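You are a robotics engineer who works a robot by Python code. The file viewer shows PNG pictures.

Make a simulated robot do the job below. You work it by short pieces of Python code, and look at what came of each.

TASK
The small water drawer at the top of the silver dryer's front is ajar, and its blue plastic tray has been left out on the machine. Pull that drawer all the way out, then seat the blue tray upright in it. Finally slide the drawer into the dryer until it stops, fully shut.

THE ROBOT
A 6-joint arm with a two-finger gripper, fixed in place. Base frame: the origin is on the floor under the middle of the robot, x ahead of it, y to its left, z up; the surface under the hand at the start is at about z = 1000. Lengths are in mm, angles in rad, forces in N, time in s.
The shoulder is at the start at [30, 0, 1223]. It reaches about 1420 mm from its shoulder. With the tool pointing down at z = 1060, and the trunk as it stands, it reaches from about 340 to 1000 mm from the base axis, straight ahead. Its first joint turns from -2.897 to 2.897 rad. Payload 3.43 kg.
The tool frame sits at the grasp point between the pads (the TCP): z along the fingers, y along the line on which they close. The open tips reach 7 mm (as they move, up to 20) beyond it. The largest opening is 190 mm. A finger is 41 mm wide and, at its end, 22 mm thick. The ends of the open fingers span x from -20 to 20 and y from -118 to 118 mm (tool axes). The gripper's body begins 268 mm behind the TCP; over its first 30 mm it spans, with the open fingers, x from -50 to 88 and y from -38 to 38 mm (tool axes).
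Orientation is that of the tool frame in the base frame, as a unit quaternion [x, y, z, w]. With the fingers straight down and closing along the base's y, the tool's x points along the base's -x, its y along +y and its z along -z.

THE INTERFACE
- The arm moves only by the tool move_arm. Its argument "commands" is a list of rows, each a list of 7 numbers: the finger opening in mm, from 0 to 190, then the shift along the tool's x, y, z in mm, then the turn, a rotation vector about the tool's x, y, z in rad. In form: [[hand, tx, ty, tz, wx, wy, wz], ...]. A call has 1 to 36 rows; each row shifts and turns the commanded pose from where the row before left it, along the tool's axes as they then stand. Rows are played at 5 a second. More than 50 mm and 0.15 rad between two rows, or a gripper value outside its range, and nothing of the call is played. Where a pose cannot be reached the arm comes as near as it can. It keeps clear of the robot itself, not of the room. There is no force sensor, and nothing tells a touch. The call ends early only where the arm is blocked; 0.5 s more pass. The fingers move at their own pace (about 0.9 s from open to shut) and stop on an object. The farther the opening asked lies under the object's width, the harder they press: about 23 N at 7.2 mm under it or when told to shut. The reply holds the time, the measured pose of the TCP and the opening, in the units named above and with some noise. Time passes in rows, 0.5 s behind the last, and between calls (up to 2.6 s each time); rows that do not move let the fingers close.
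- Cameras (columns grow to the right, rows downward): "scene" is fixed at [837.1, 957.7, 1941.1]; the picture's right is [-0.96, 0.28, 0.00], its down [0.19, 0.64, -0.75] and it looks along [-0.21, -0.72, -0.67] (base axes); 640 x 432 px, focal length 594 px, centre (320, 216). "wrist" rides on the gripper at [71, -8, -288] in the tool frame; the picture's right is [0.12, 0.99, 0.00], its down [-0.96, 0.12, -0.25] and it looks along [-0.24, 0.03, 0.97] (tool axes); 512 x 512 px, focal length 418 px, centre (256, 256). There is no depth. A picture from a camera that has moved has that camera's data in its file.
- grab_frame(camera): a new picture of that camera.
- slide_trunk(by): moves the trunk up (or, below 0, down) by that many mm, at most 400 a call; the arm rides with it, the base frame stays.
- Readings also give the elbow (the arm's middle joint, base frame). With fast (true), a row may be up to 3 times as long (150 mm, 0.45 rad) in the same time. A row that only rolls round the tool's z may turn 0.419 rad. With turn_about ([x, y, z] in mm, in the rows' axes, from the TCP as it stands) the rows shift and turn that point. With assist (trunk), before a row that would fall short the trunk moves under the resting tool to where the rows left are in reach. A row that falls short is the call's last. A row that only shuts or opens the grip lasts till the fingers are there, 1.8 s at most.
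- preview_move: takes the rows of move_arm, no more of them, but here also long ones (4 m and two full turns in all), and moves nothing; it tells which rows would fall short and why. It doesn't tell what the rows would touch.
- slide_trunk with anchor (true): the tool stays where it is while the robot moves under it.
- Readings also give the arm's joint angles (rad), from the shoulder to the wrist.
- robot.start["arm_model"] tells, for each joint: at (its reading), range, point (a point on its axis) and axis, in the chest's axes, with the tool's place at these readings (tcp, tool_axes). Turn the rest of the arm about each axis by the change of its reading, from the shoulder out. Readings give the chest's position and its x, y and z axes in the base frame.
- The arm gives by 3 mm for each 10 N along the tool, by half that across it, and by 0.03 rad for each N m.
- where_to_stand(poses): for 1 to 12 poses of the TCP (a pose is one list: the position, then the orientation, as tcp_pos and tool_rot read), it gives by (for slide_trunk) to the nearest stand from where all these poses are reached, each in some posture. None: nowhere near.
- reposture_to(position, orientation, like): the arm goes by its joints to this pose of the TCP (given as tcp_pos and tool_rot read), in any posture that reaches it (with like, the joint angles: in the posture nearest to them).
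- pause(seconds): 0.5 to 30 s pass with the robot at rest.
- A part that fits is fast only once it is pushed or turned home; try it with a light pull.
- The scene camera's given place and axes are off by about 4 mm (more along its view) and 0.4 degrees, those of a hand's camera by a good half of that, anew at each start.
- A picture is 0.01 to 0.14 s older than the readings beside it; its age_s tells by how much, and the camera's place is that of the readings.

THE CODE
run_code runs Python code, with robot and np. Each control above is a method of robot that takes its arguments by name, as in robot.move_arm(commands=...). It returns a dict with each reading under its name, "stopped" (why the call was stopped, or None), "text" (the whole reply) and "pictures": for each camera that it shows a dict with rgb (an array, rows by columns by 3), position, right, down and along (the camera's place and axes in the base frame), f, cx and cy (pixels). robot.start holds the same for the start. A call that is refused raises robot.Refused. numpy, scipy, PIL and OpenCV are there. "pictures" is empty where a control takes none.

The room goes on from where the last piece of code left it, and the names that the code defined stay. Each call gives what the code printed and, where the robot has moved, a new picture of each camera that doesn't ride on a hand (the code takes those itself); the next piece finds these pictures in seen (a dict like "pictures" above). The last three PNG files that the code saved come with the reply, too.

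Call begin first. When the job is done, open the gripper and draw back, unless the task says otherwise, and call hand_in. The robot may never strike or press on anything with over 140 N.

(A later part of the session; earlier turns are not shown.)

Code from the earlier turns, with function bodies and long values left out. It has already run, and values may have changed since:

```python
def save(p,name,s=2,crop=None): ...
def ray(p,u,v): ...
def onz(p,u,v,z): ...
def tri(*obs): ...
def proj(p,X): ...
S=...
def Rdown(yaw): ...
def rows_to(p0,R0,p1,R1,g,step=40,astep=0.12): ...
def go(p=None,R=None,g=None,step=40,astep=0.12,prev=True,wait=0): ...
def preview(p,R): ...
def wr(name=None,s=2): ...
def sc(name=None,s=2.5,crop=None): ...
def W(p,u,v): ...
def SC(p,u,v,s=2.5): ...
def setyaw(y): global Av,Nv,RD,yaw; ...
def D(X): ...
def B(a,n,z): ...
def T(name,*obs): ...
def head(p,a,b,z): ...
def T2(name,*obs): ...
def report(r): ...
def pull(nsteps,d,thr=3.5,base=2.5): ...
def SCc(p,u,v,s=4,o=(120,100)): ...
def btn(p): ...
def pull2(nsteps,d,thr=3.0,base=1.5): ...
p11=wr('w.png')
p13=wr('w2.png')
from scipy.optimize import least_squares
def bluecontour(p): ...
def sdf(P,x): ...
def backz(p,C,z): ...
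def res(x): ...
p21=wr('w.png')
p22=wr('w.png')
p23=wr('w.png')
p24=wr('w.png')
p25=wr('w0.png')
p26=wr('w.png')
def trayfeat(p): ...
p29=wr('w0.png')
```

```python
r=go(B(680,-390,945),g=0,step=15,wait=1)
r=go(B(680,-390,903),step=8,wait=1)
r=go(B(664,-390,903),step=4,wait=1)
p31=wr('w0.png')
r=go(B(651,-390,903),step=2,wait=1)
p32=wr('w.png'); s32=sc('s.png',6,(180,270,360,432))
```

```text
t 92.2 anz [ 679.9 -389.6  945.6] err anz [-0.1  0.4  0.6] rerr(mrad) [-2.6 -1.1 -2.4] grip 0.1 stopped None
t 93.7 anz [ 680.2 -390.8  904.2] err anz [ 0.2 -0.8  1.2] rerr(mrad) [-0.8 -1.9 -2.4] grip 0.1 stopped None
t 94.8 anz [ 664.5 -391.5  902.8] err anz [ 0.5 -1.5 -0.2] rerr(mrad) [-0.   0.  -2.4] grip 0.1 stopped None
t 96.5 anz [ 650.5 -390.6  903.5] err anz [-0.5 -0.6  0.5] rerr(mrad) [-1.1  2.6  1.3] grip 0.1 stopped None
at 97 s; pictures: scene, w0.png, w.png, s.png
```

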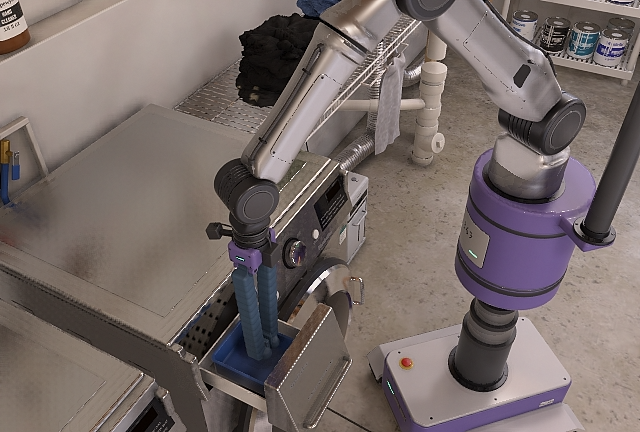

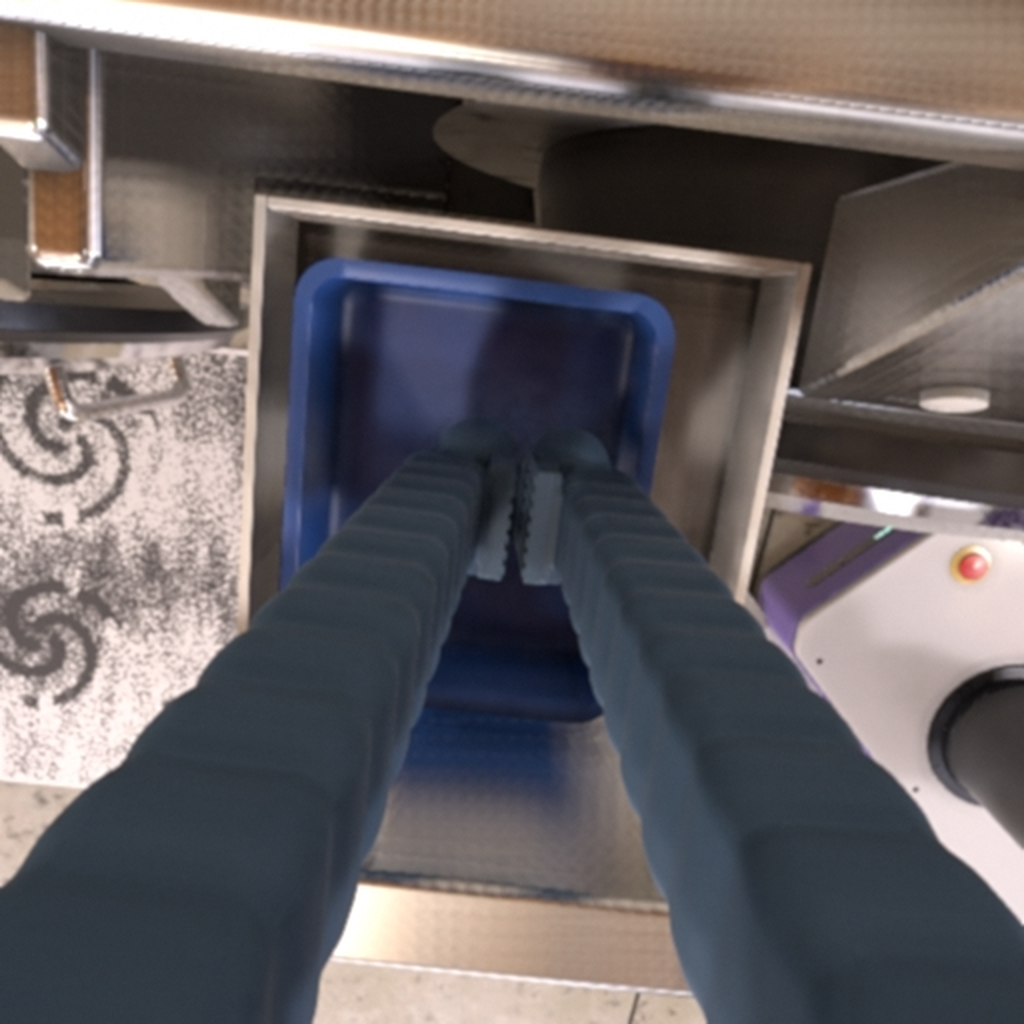

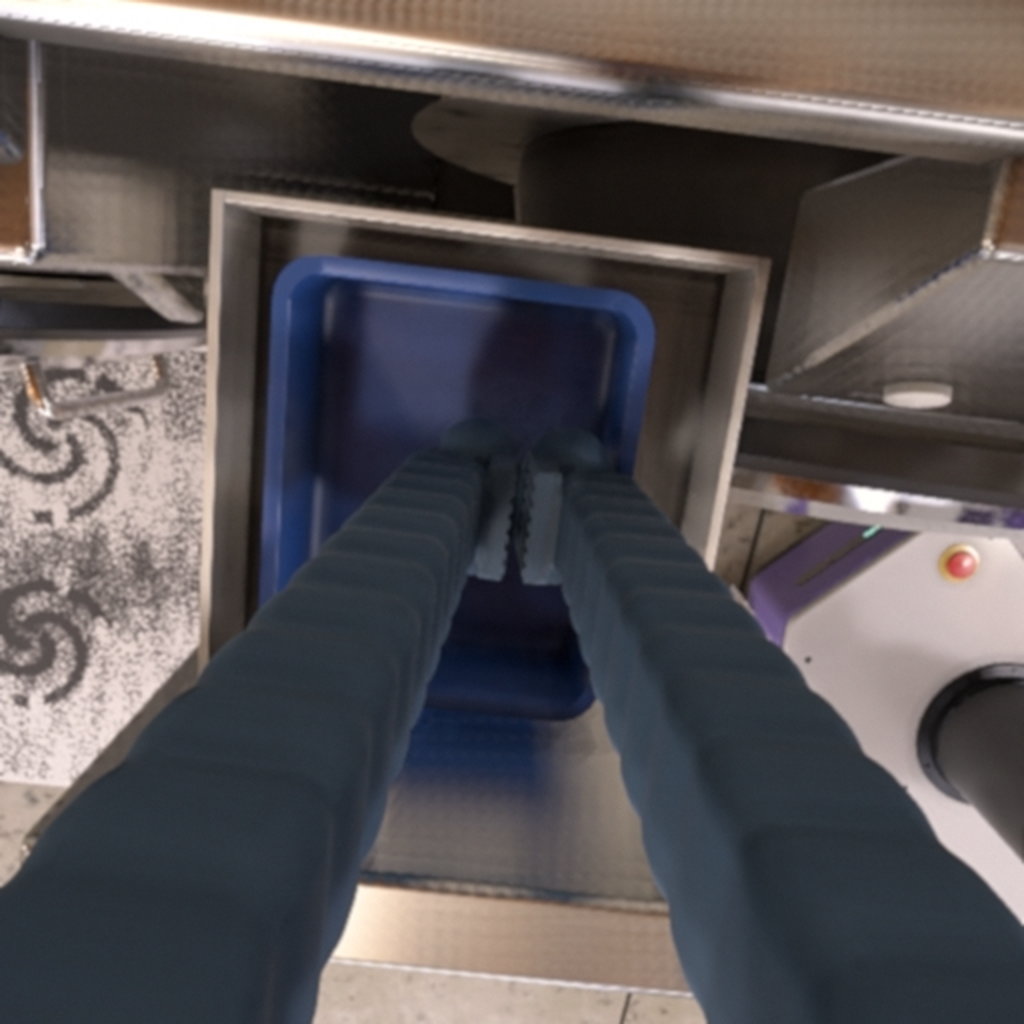

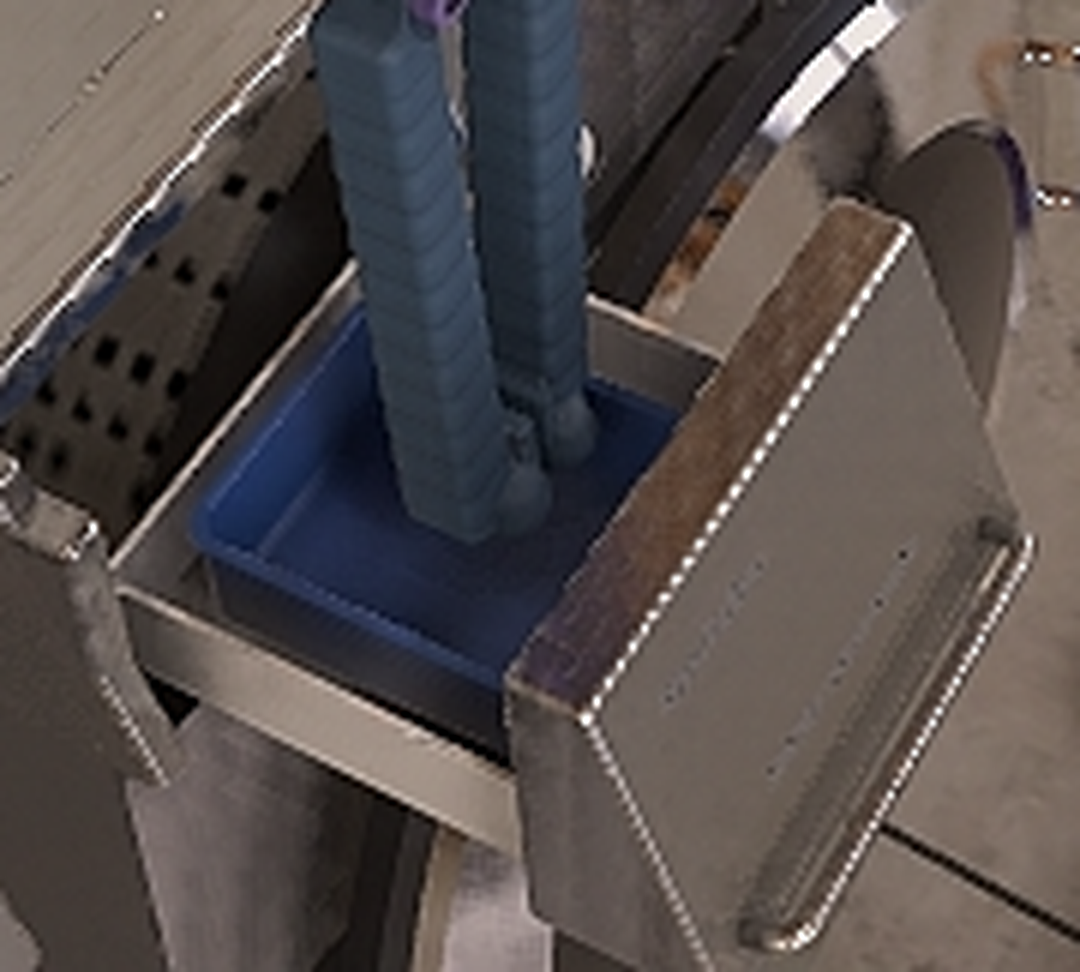

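```python
r=go(B(643.5,-390,903),step=2,wait=1)
r=go(B(662,-390,905),step=6)
r=go(B(664,-390,1060),step=20)
r=go(B(668,-375,1075),g=190,wait=4)
p33=wr('w.png'); s33=sc('s.png',6,(180,270,360,432))
C=bluecontour(p33)[::4]
c0=B(668,-388,0)
g=least_squares(lambda x:sdf(backz(p33,C,907)[:,:2],x),[c0[0],c0[1],np.radians(135.3),155,126,15],loss='cauchy');print(D([*g.x[:2],0]),g.x[3:],np.degrees(g.x[2]))
```

```text
t 97.7 anz [ 644.3 -389.9  905.1] err anz [0.8 0.1 2.1] rerr(mrad) [ 0.8  1.8 -0.6] grip 0.1 stopped None
t 98.9 anz [ 660.5 -389.   905.9] err anz [-1.5  1.   0.9] rerr(mrad) [-1.1  2.6 -0.6] grip 0.1 stopped None
t 101.0 anz [ 662.  -388.5 1060.9] err anz [-2.   1.5  0.9] rerr(mrad) [ 0.8  1.8 -0.6] grip 0.1 stopped None
t 102.3 anz [ 667.  -374.4 1074. ] err anz [-1.   0.6 -1. ] rerr(mrad) [-2.9  3.4  1.3] grip 190.1 stopped None
[ 666.  -393.6    0. ] [152.6 126.3  15.6] 135.28494186437146
at 102 s; pictures: scene, w.png, s.png
```

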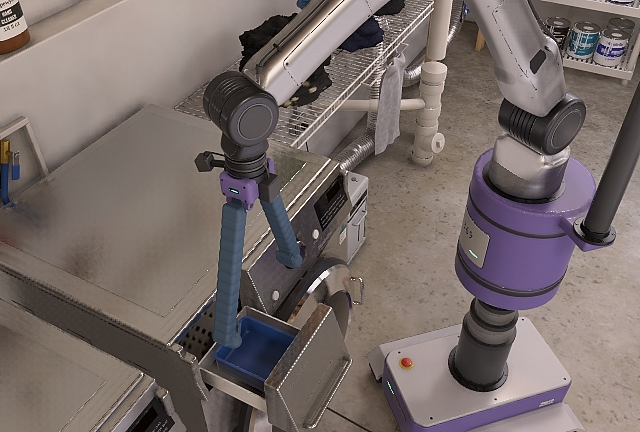

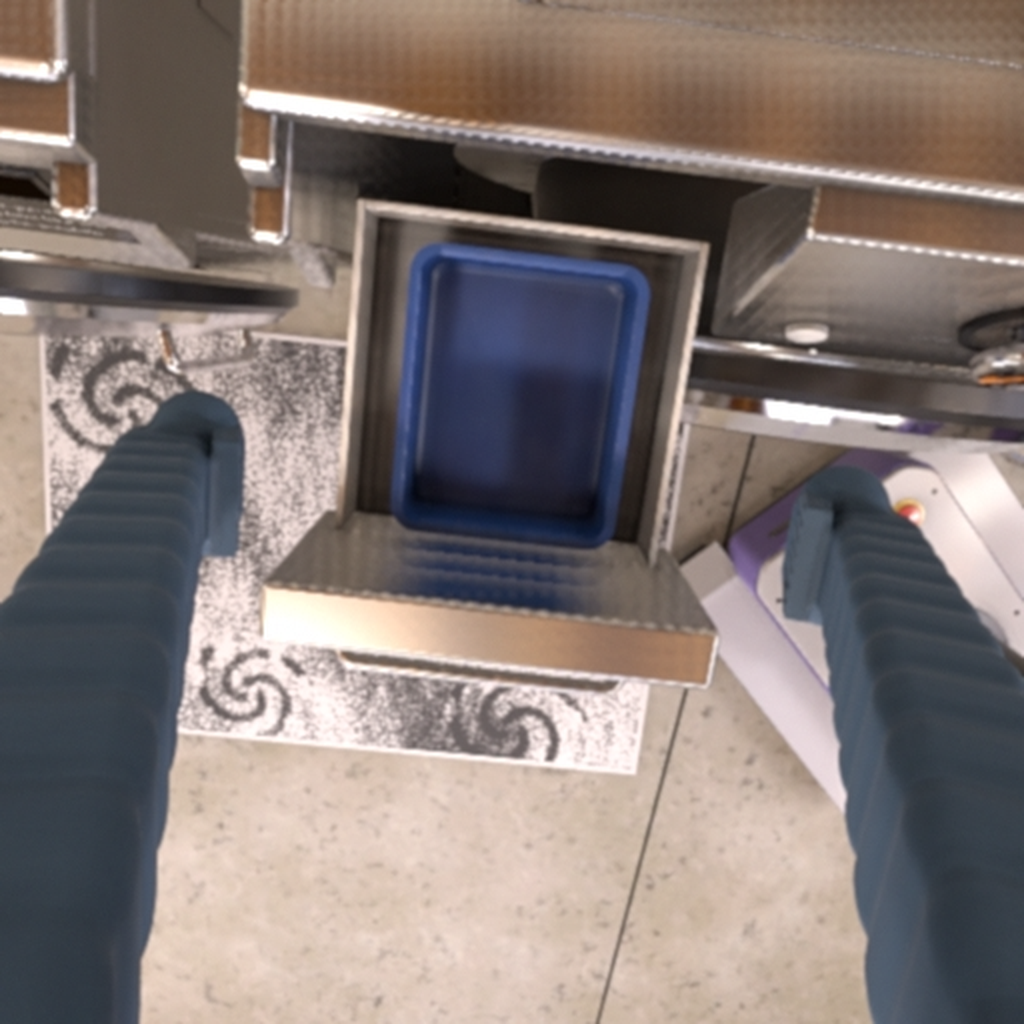

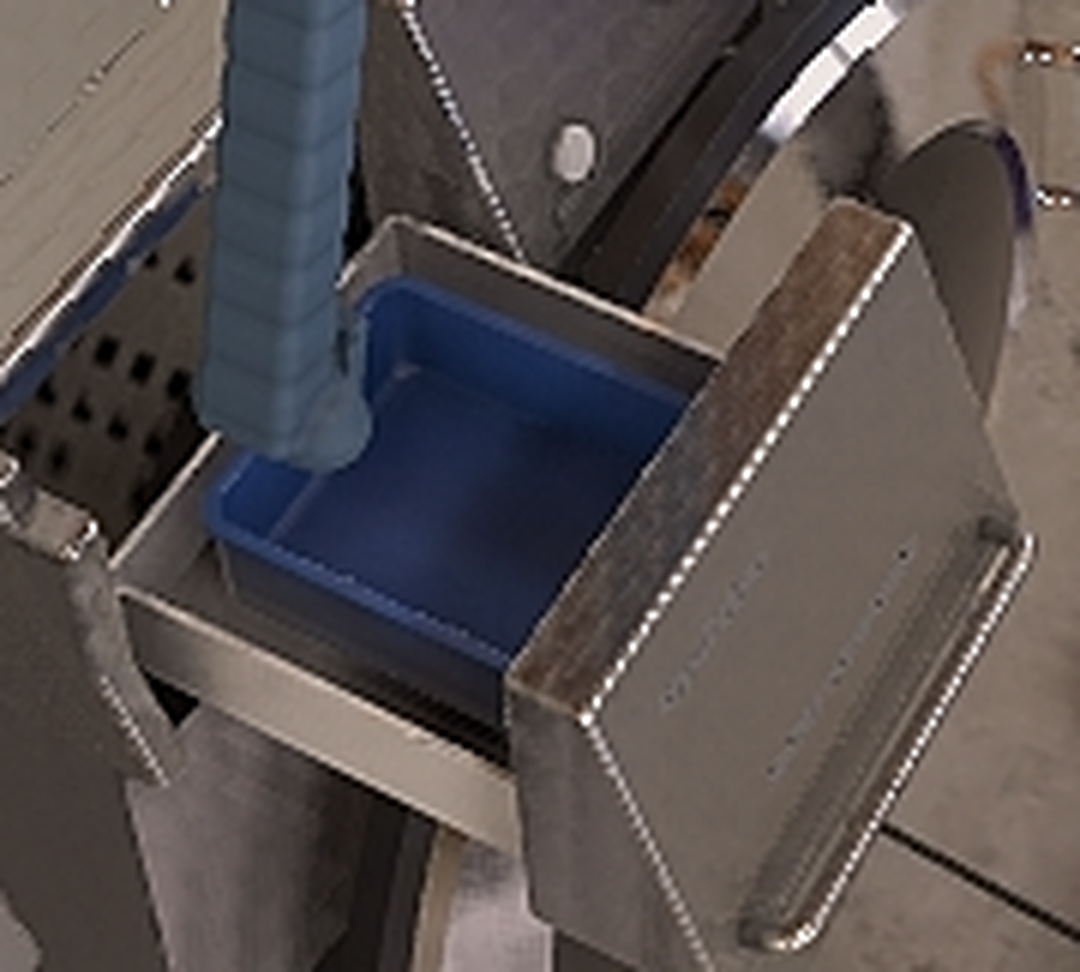

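```python
r=go(B(666,-200,1075),g=0,step=25,wait=2)
r=go(B(666,-200,945),step=20,wait=1)
r=go(B(666,-222,945),step=6,wait=1)
p34=wr('w0.png')
r=go(B(666,-245,945),step=3)
r=go(B(666,-280,945),step=5,wait=1)
p35=wr('w.png'); s35=sc('s.png',4,(120,100,380,432))
```

```text
t 104.6 anz [ 664.9 -199.9 1077.9] err anz [-1.1  0.1  2.9] rerr(mrad) [-6.  -4.   1.3] grip 0.0 stopped None
t 106.4 anz [ 665.4 -201.1  945.9] err anz [-0.6 -1.1  0.9] rerr(mrad) [ 1.1 -2.6  3.9] grip 0.0 stopped None
t 107.6 anz [ 664.6 -223.5  946.4] err anz [-1.4 -1.5  1.4] rerr(mrad) [ 1.1 -2.6  3.9] grip 0.0 stopped None
t 109.7 anz [ 665.8 -243.3  946.2] err anz [-0.2  1.7  1.2] rerr(mrad) [-0.8 -1.9  3.9] grip 0.0 stopped None
t 111.7 anz [ 665.2 -280.4  946.6] err anz [-0.8 -0.4  1.6] rerr(mrad) [ 0.3 -4.5  3.9] grip 0.0 stopped None
at 112 s; pictures: scene, w0.png, w.png, s.png
```

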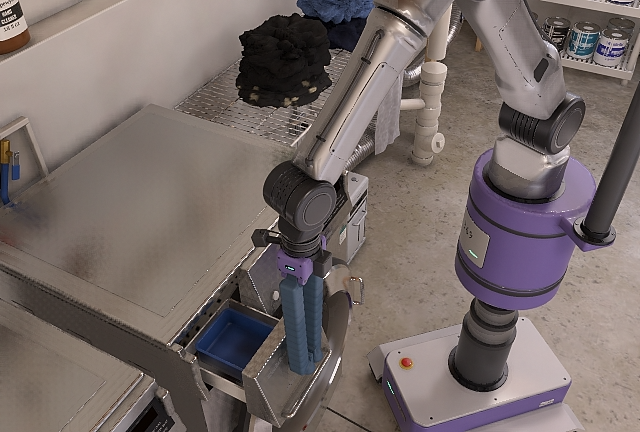

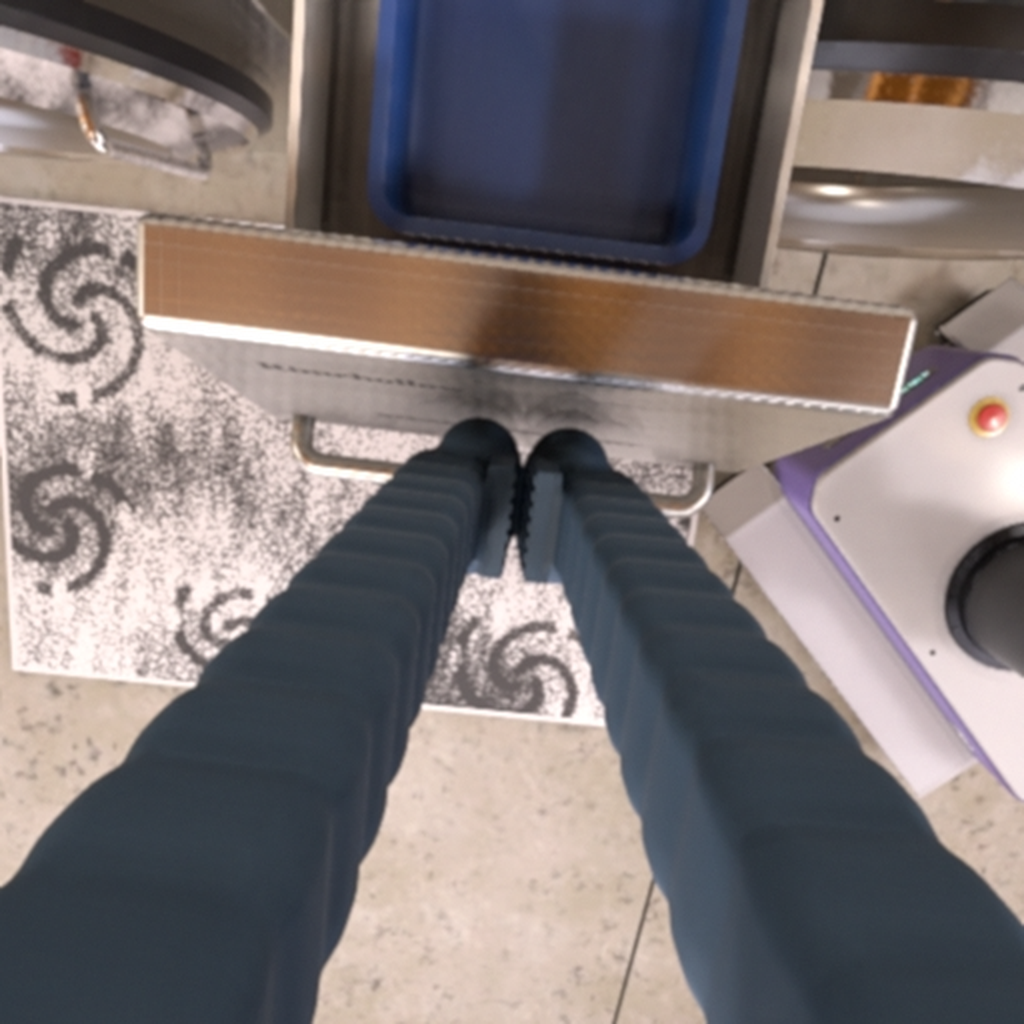

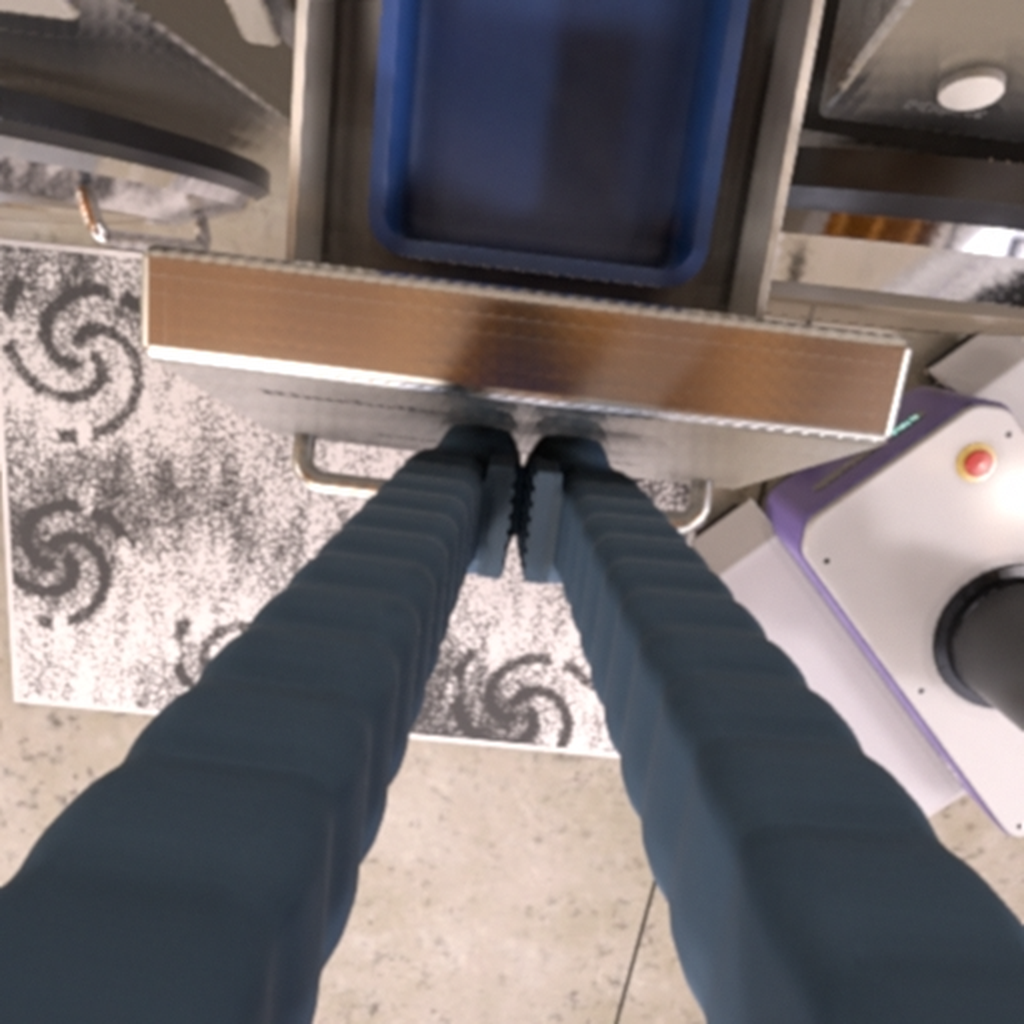

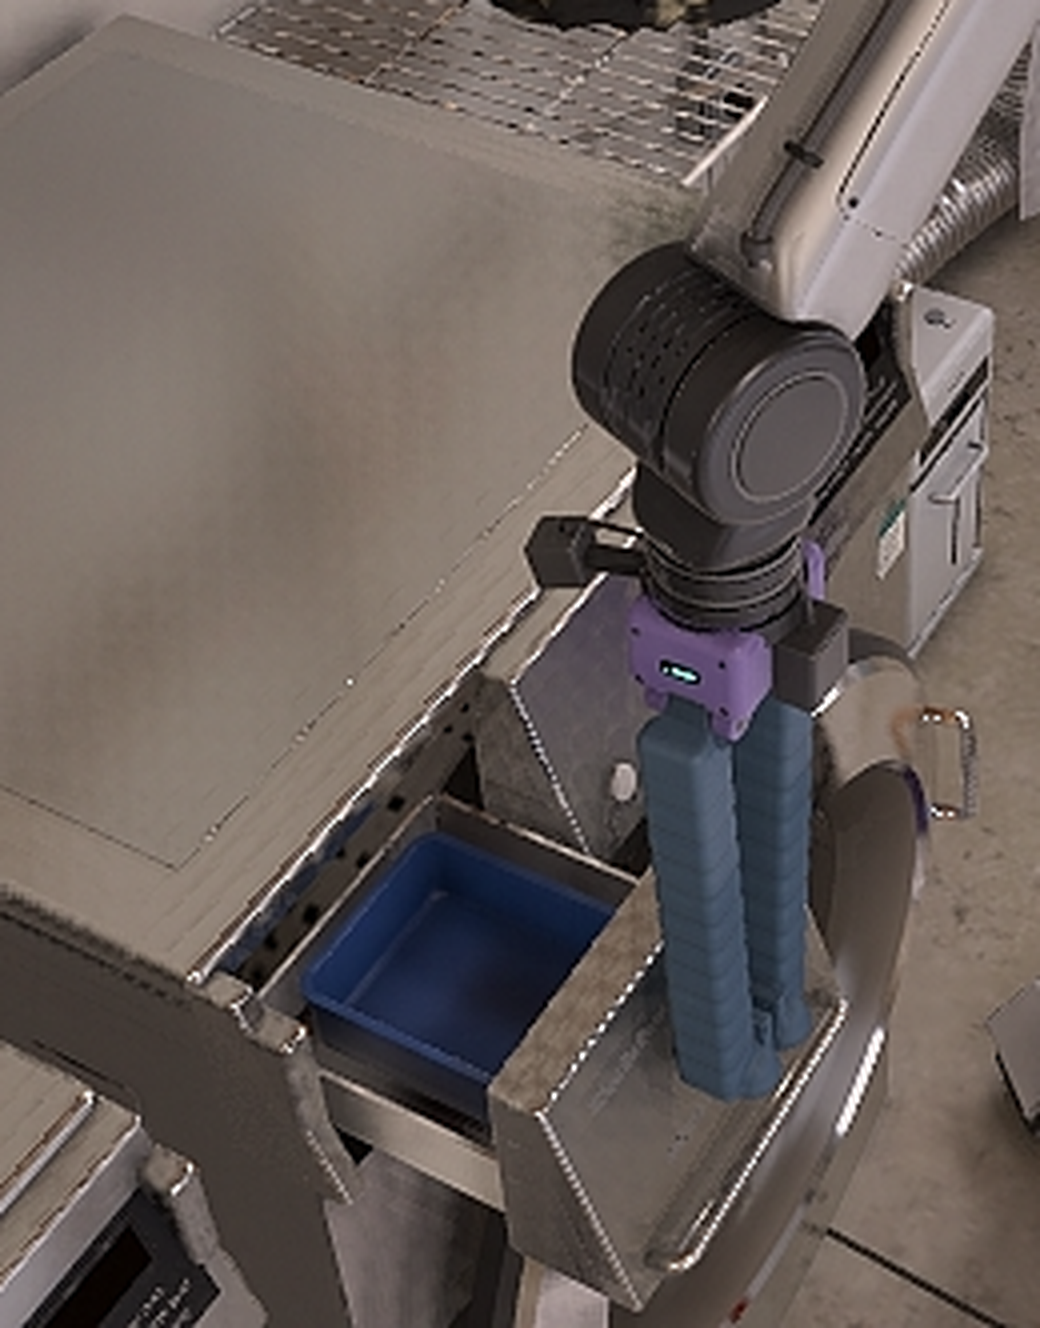

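```python
for n_ in np.arange(-290,-421,-10.):
    r=go(B(666,n_,945),step=4)
    e=D(np.array(r['tcp_pos'])-S['pos'])
    if e[1]>3.5: print('resistance');break
    if n_==-370: p36=wr('w0.png')
p37=wr('w.png'); s37=sc('s.png',4,(120,100,380,432))
```

```text
t 112.6 anz [ 664.6 -289.3  946.7] err anz [-1.4  0.7  1.7] rerr(mrad) [ 0.3 -4.5  3.9] grip 0.0 stopped None
t 113.6 anz [ 665.4 -298.2  946.6] err anz [-0.6  1.8  1.6] rerr(mrad) [ 0.3 -4.5  3.9] grip 0.0 stopped None
t 114.5 anz [ 664.  -310.2  946.2] err anz [-2.  -0.2  1.2] rerr(mrad) [-0.8 -1.9  3.9] grip 0.0 stopped None
t 115.5 anz [ 664.1 -320.1  945.4] err anz [-1.9 -0.1  0.4] rerr(mrad) [ 1.9 -0.8  3.9] grip 0.0 stopped None
t 116.4 anz [ 665.5 -328.6  946.6] err anz [-0.5  1.4  1.6] rerr(mrad) [ 1.1 -2.6  3.9] grip 0.0 stopped None
t 117.3 anz [ 664.5 -338.7  946.2] err anz [-1.5  1.3  1.2] rerr(mrad) [ 0.3 -4.5  3.9] grip 0.0 stopped None
t 118.4 anz [ 665.8 -349.9  946.6] err anz [-0.2  0.1  1.6] rerr(mrad) [ 0.3 -4.5  3.9] grip 0.0 stopped None
t 119.3 anz [ 665.  -358.8  947. ] err anz [-1.   1.2  2. ] rerr(mrad) [ 1.9 -0.8  3.9] grip 0.0 stopped None
t 120.2 anz [ 664.4 -367.9  946.8] err anz [-1.6  2.1  1.8] rerr(mrad) [ 1.1 -2.6  3.9] grip 0.0 stopped None
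t 121.1 anz [ 664.2 -378.   946.1] err anz [-1.8  2.   1.1] rerr(mrad) [-0.8 -1.9  3.9] grip 0.0 stopped None
t 122.0 anz [ 664.1 -388.3  946. ] err anz [-1.9  1.7  1. ] rerr(mrad) [ 0.3 -4.5  3.9] grip 0.0 stopped None
t 123.1 anz [ 665.2 -398.1  945.8] err anz [-0.8  1.9  0.8] rerr(mrad) [ 1.1 -2.6  3.9] grip 0.0 stopped None
t 123.9 anz [ 664.4 -406.8  946.7] err anz [-1.6  3.2  1.7] rerr(mrad) [ 0.3 -4.5  3.9] grip 0.0 stopped None
t 124.8 anz [ 664.8 -417.1  946.6] err anz [-1.2  2.9  1.6] rerr(mrad) [-0.8 -1.9  3.9] grip 0.0 stopped None
at 125 s; pictures: scene, w0.png, w.png, s.png
```

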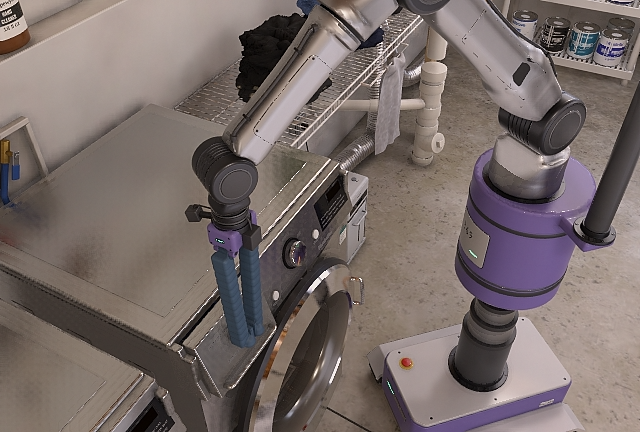

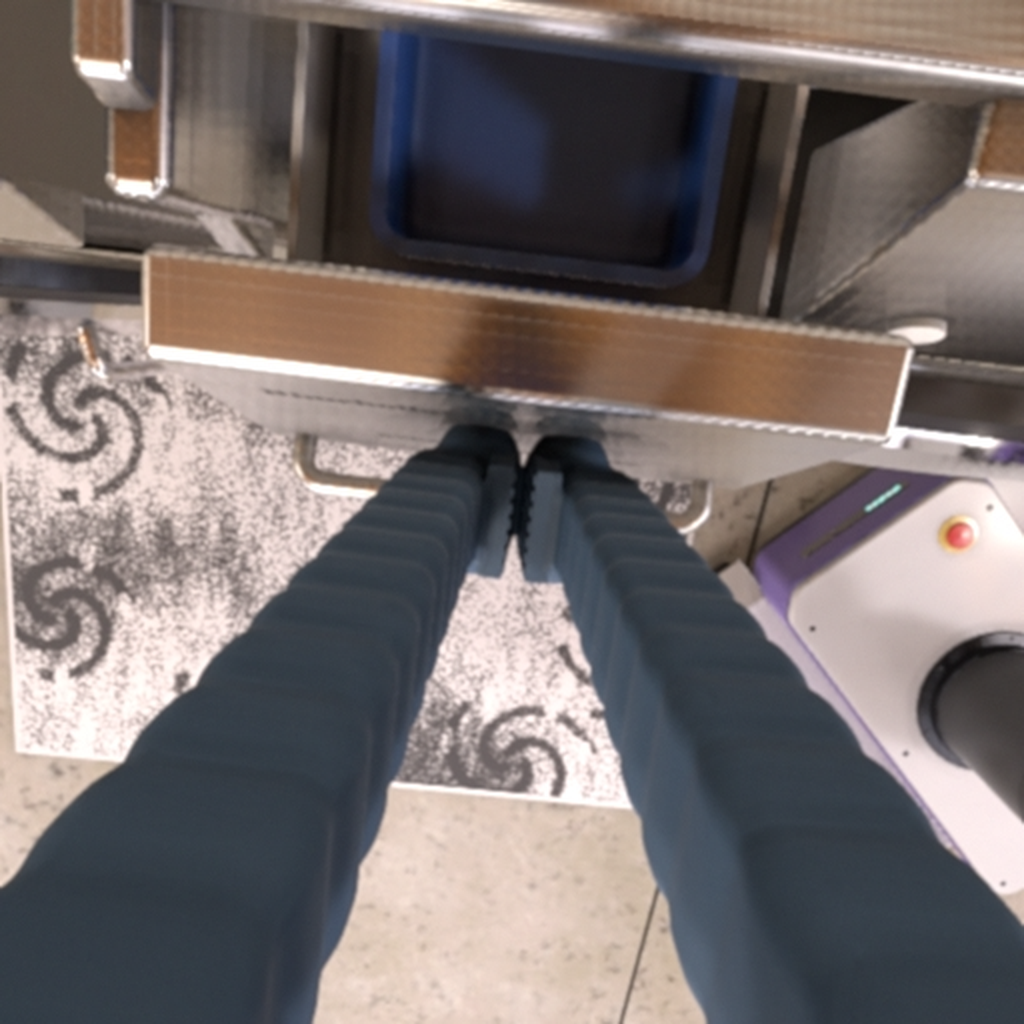

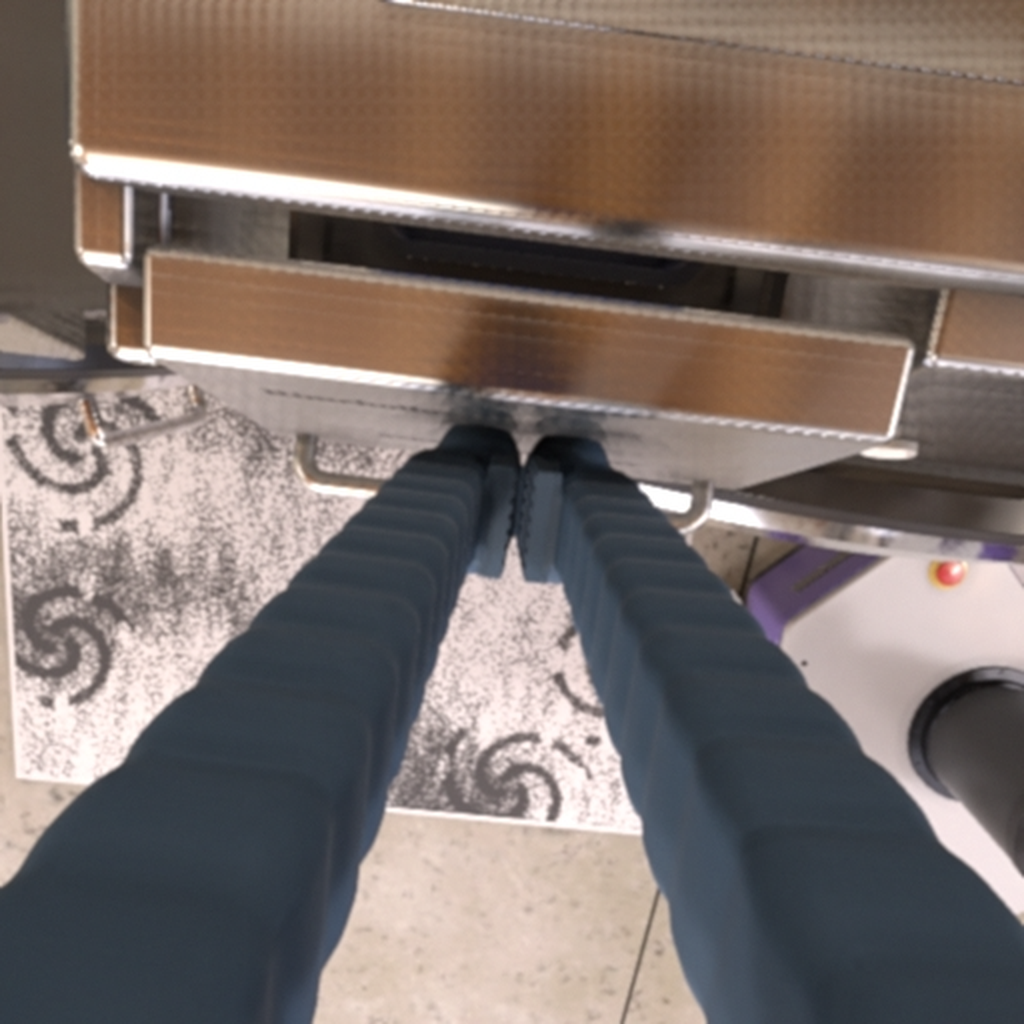

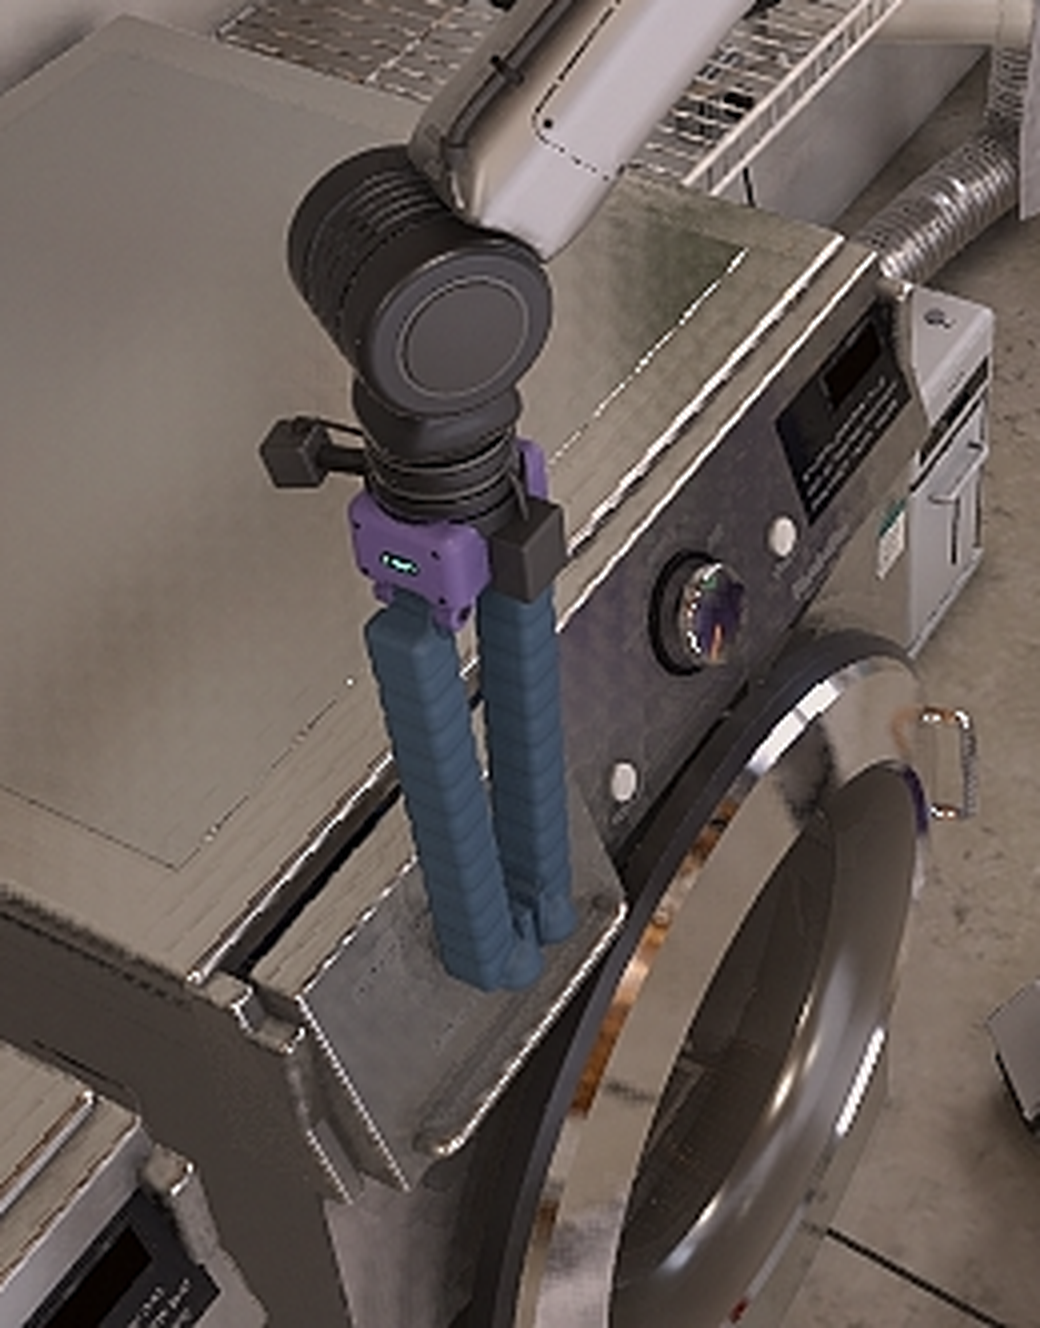

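```python
def linev(p,u0,u1,v0,v1):
    im=p['rgb'].astype(float).min(2); vs=[]
    for u in range(u0,u1):
        c=im[v0:v1,u]; w=np.clip(c-(c.max()*.75+np.median(c)*.25),0,None); vs.append(v0+(w*np.arange(len(w))).sum()/w.sum())
    return (u0+u1-1)/2,float(np.median(vs))
def flush(p,vp):
    a=linev(p,480,505,int(vp-14),int(vp+14)); b=linev(p,410,435,208,226)
    A_=D(onz(p,*a,989));B_=D(onz(p,*b,989))
    return a[1],round(B_[1]-A_[1],2)
vp,fl=flush(p37,185);print(vp,fl)
last=fl
for n_ in np.arange(-423,-453,-3.):
    r=go(B(666,n_,945),step=1.6)
    e=D(np.array(r['tcp_pos'])-S['pos'])
    vp,fl=flush(wr(),vp+3);print('   ',n_,vp,'proud by',fl)
    if e[1]>6 or last-fl<0.7: print('stop');break
    last=fl
p38=wr('w.png'); s38=sc('s.png',4,(120,100,380,432))
```

```text
183.37209302325581 23.92
t 125.7 anz [ 664.5 -420.5  946.9] err anz [-1.5  2.5  1.9] rerr(mrad) [-0.8 -1.9  3.9] grip 0.0 stopped None
    -423.0 190.3709677419355 proud by 19.88
t 126.3 anz [ 665.5 -422.5  945.7] err anz [-0.5  3.5  0.7] rerr(mrad) [-0.8 -1.9  3.9] grip 0.0 stopped None
    -426.0 195.0854700854701 proud by 17.34
t 127.0 anz [ 664.9 -425.9  945. ] err anz [-1.1  3.1  0. ] rerr(mrad) [-0.8 -1.9  3.9] grip 0.0 stopped None
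    -429.0 200.35185185185185 proud by 14.19
t 127.6 anz [ 665.4 -428.9  946.7] err anz [-0.6  3.1  1.7] rerr(mrad) [-0.8 -1.9  3.9] grip 0.0 stopped None
    -432.0 205.28235294117647 proud by 11.33
t 128.4 anz [ 664.5 -433.9  946.8] err anz [-1.5  1.1  1.8] rerr(mrad) [ 1.1 -2.6  3.9] grip 0.0 stopped None
    -435.0 212.7206982543641 proud by 7.27
t 129.1 anz [ 664.8 -436.2  945.8] err anz [-1.2  1.8  0.8] rerr(mrad) [ 1.1 -2.6  3.9] grip 0.0 stopped None
    -438.0 216.20434782608694 proud by 5.19
t 129.7 anz [ 665.9 -438.9  945.6] err anz [-0.1  2.1  0.6] rerr(mrad) [-0.8 -1.9  3.9] grip 0.0 stopped None
    -441.0 222.1772151898734 proud by 1.81
t 130.2 anz [ 663.9 -440.5  945.8] err anz [-2.1  3.5  0.8] rerr(mrad) [ 0.3 -4.5  3.9] grip 0.0 stopped None
    -444.0 224.80769230769232 proud by 0.27
t 130.8 anz [ 663.8 -440.8  945.9] err anz [-2.2  6.2  0.9] rerr(mrad) [-0.4 -6.3  1.3] grip 0.0 stopped None
    -447.0 226.0 proud by -0.12
stop
at 131 s; pictures: scene, w.png, s.png
```

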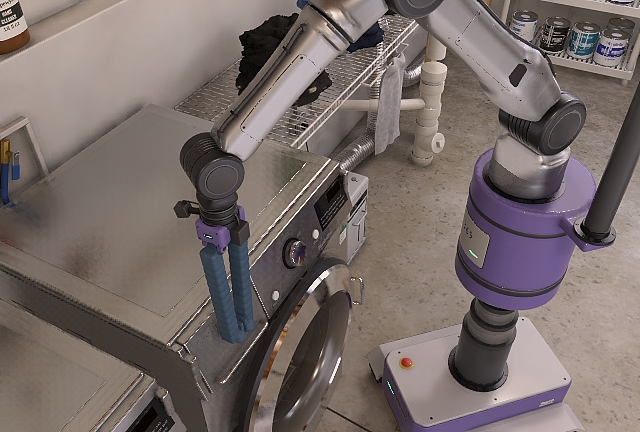

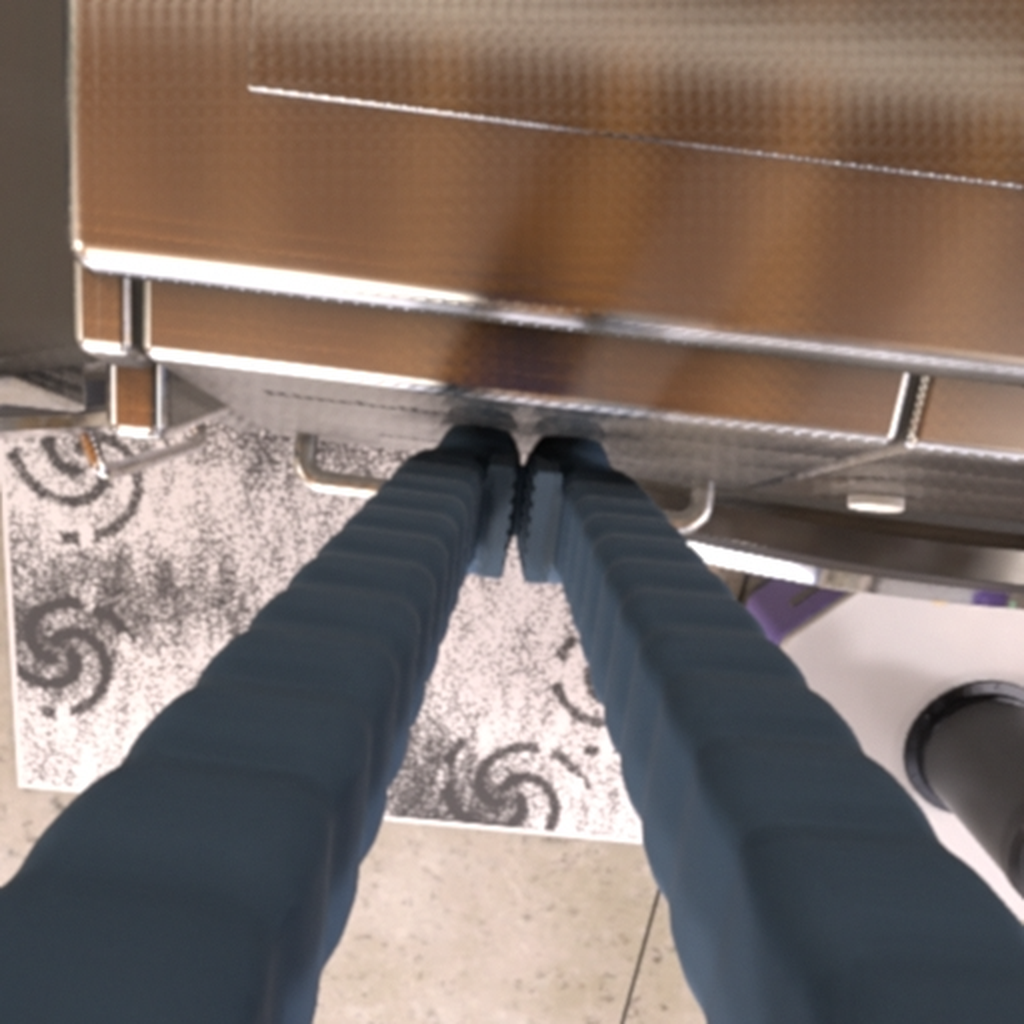

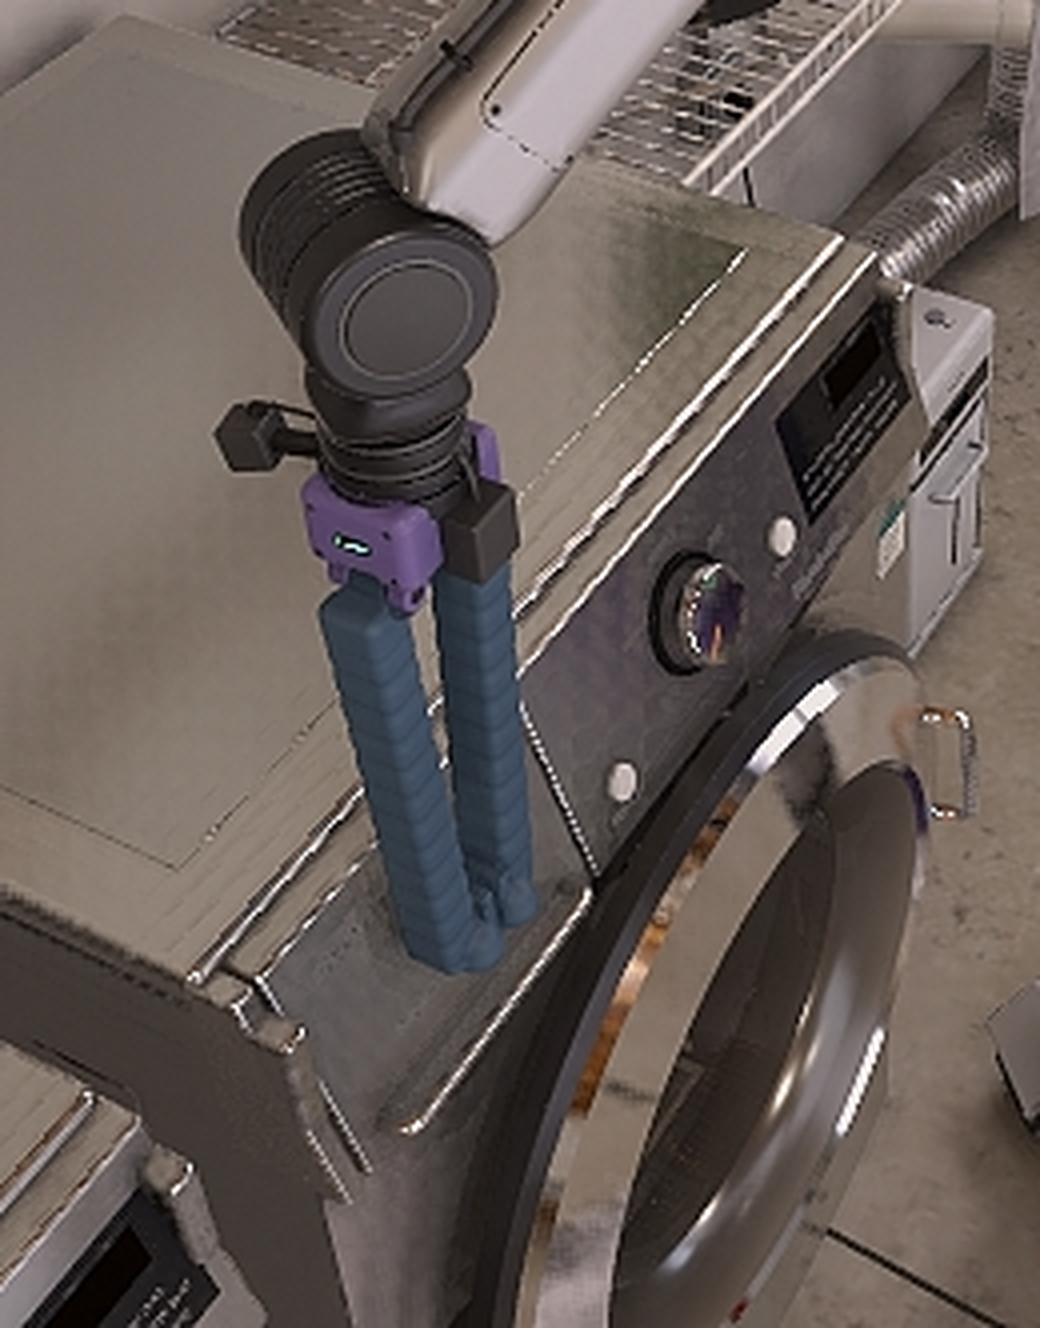

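```python
r=go(B(666,-432,945),step=4,wait=1)
r=go(B(666,-380,955),step=15)
r=go(B(666,-380,1120),step=30)
r=go(B(620,-400,1150),g=190,wait=3)
robot.pause(seconds=3)
p39=wr('w.png'); s39=sc('s.png',4,(120,100,380,432))
```

```text
t 132.1 anz [ 665.9 -431.1  945.7] err anz [-0.1  0.9  0.7] rerr(mrad) [4.5 0.3 1.3] grip 0.0 stopped None
t 133.4 anz [ 664.8 -379.7  953.5] err anz [-1.2  0.3 -1.5] rerr(mrad) [3.4 2.9 1.3] grip 0.0 stopped None
t 135.1 anz [ 665.6 -379.7 1119.6] err anz [-0.4  0.3 -0.4] rerr(mrad) [4.5 0.3 1.3] grip 0.0 stopped None
t 136.5 anz [ 618.  -397.6 1150.4] err anz [-2.   2.4  0.4] rerr(mrad) [ 2.2 -5.2  1.3] grip 189.9 stopped None
at 139 s; pictures: scene, w.png, s.png
```

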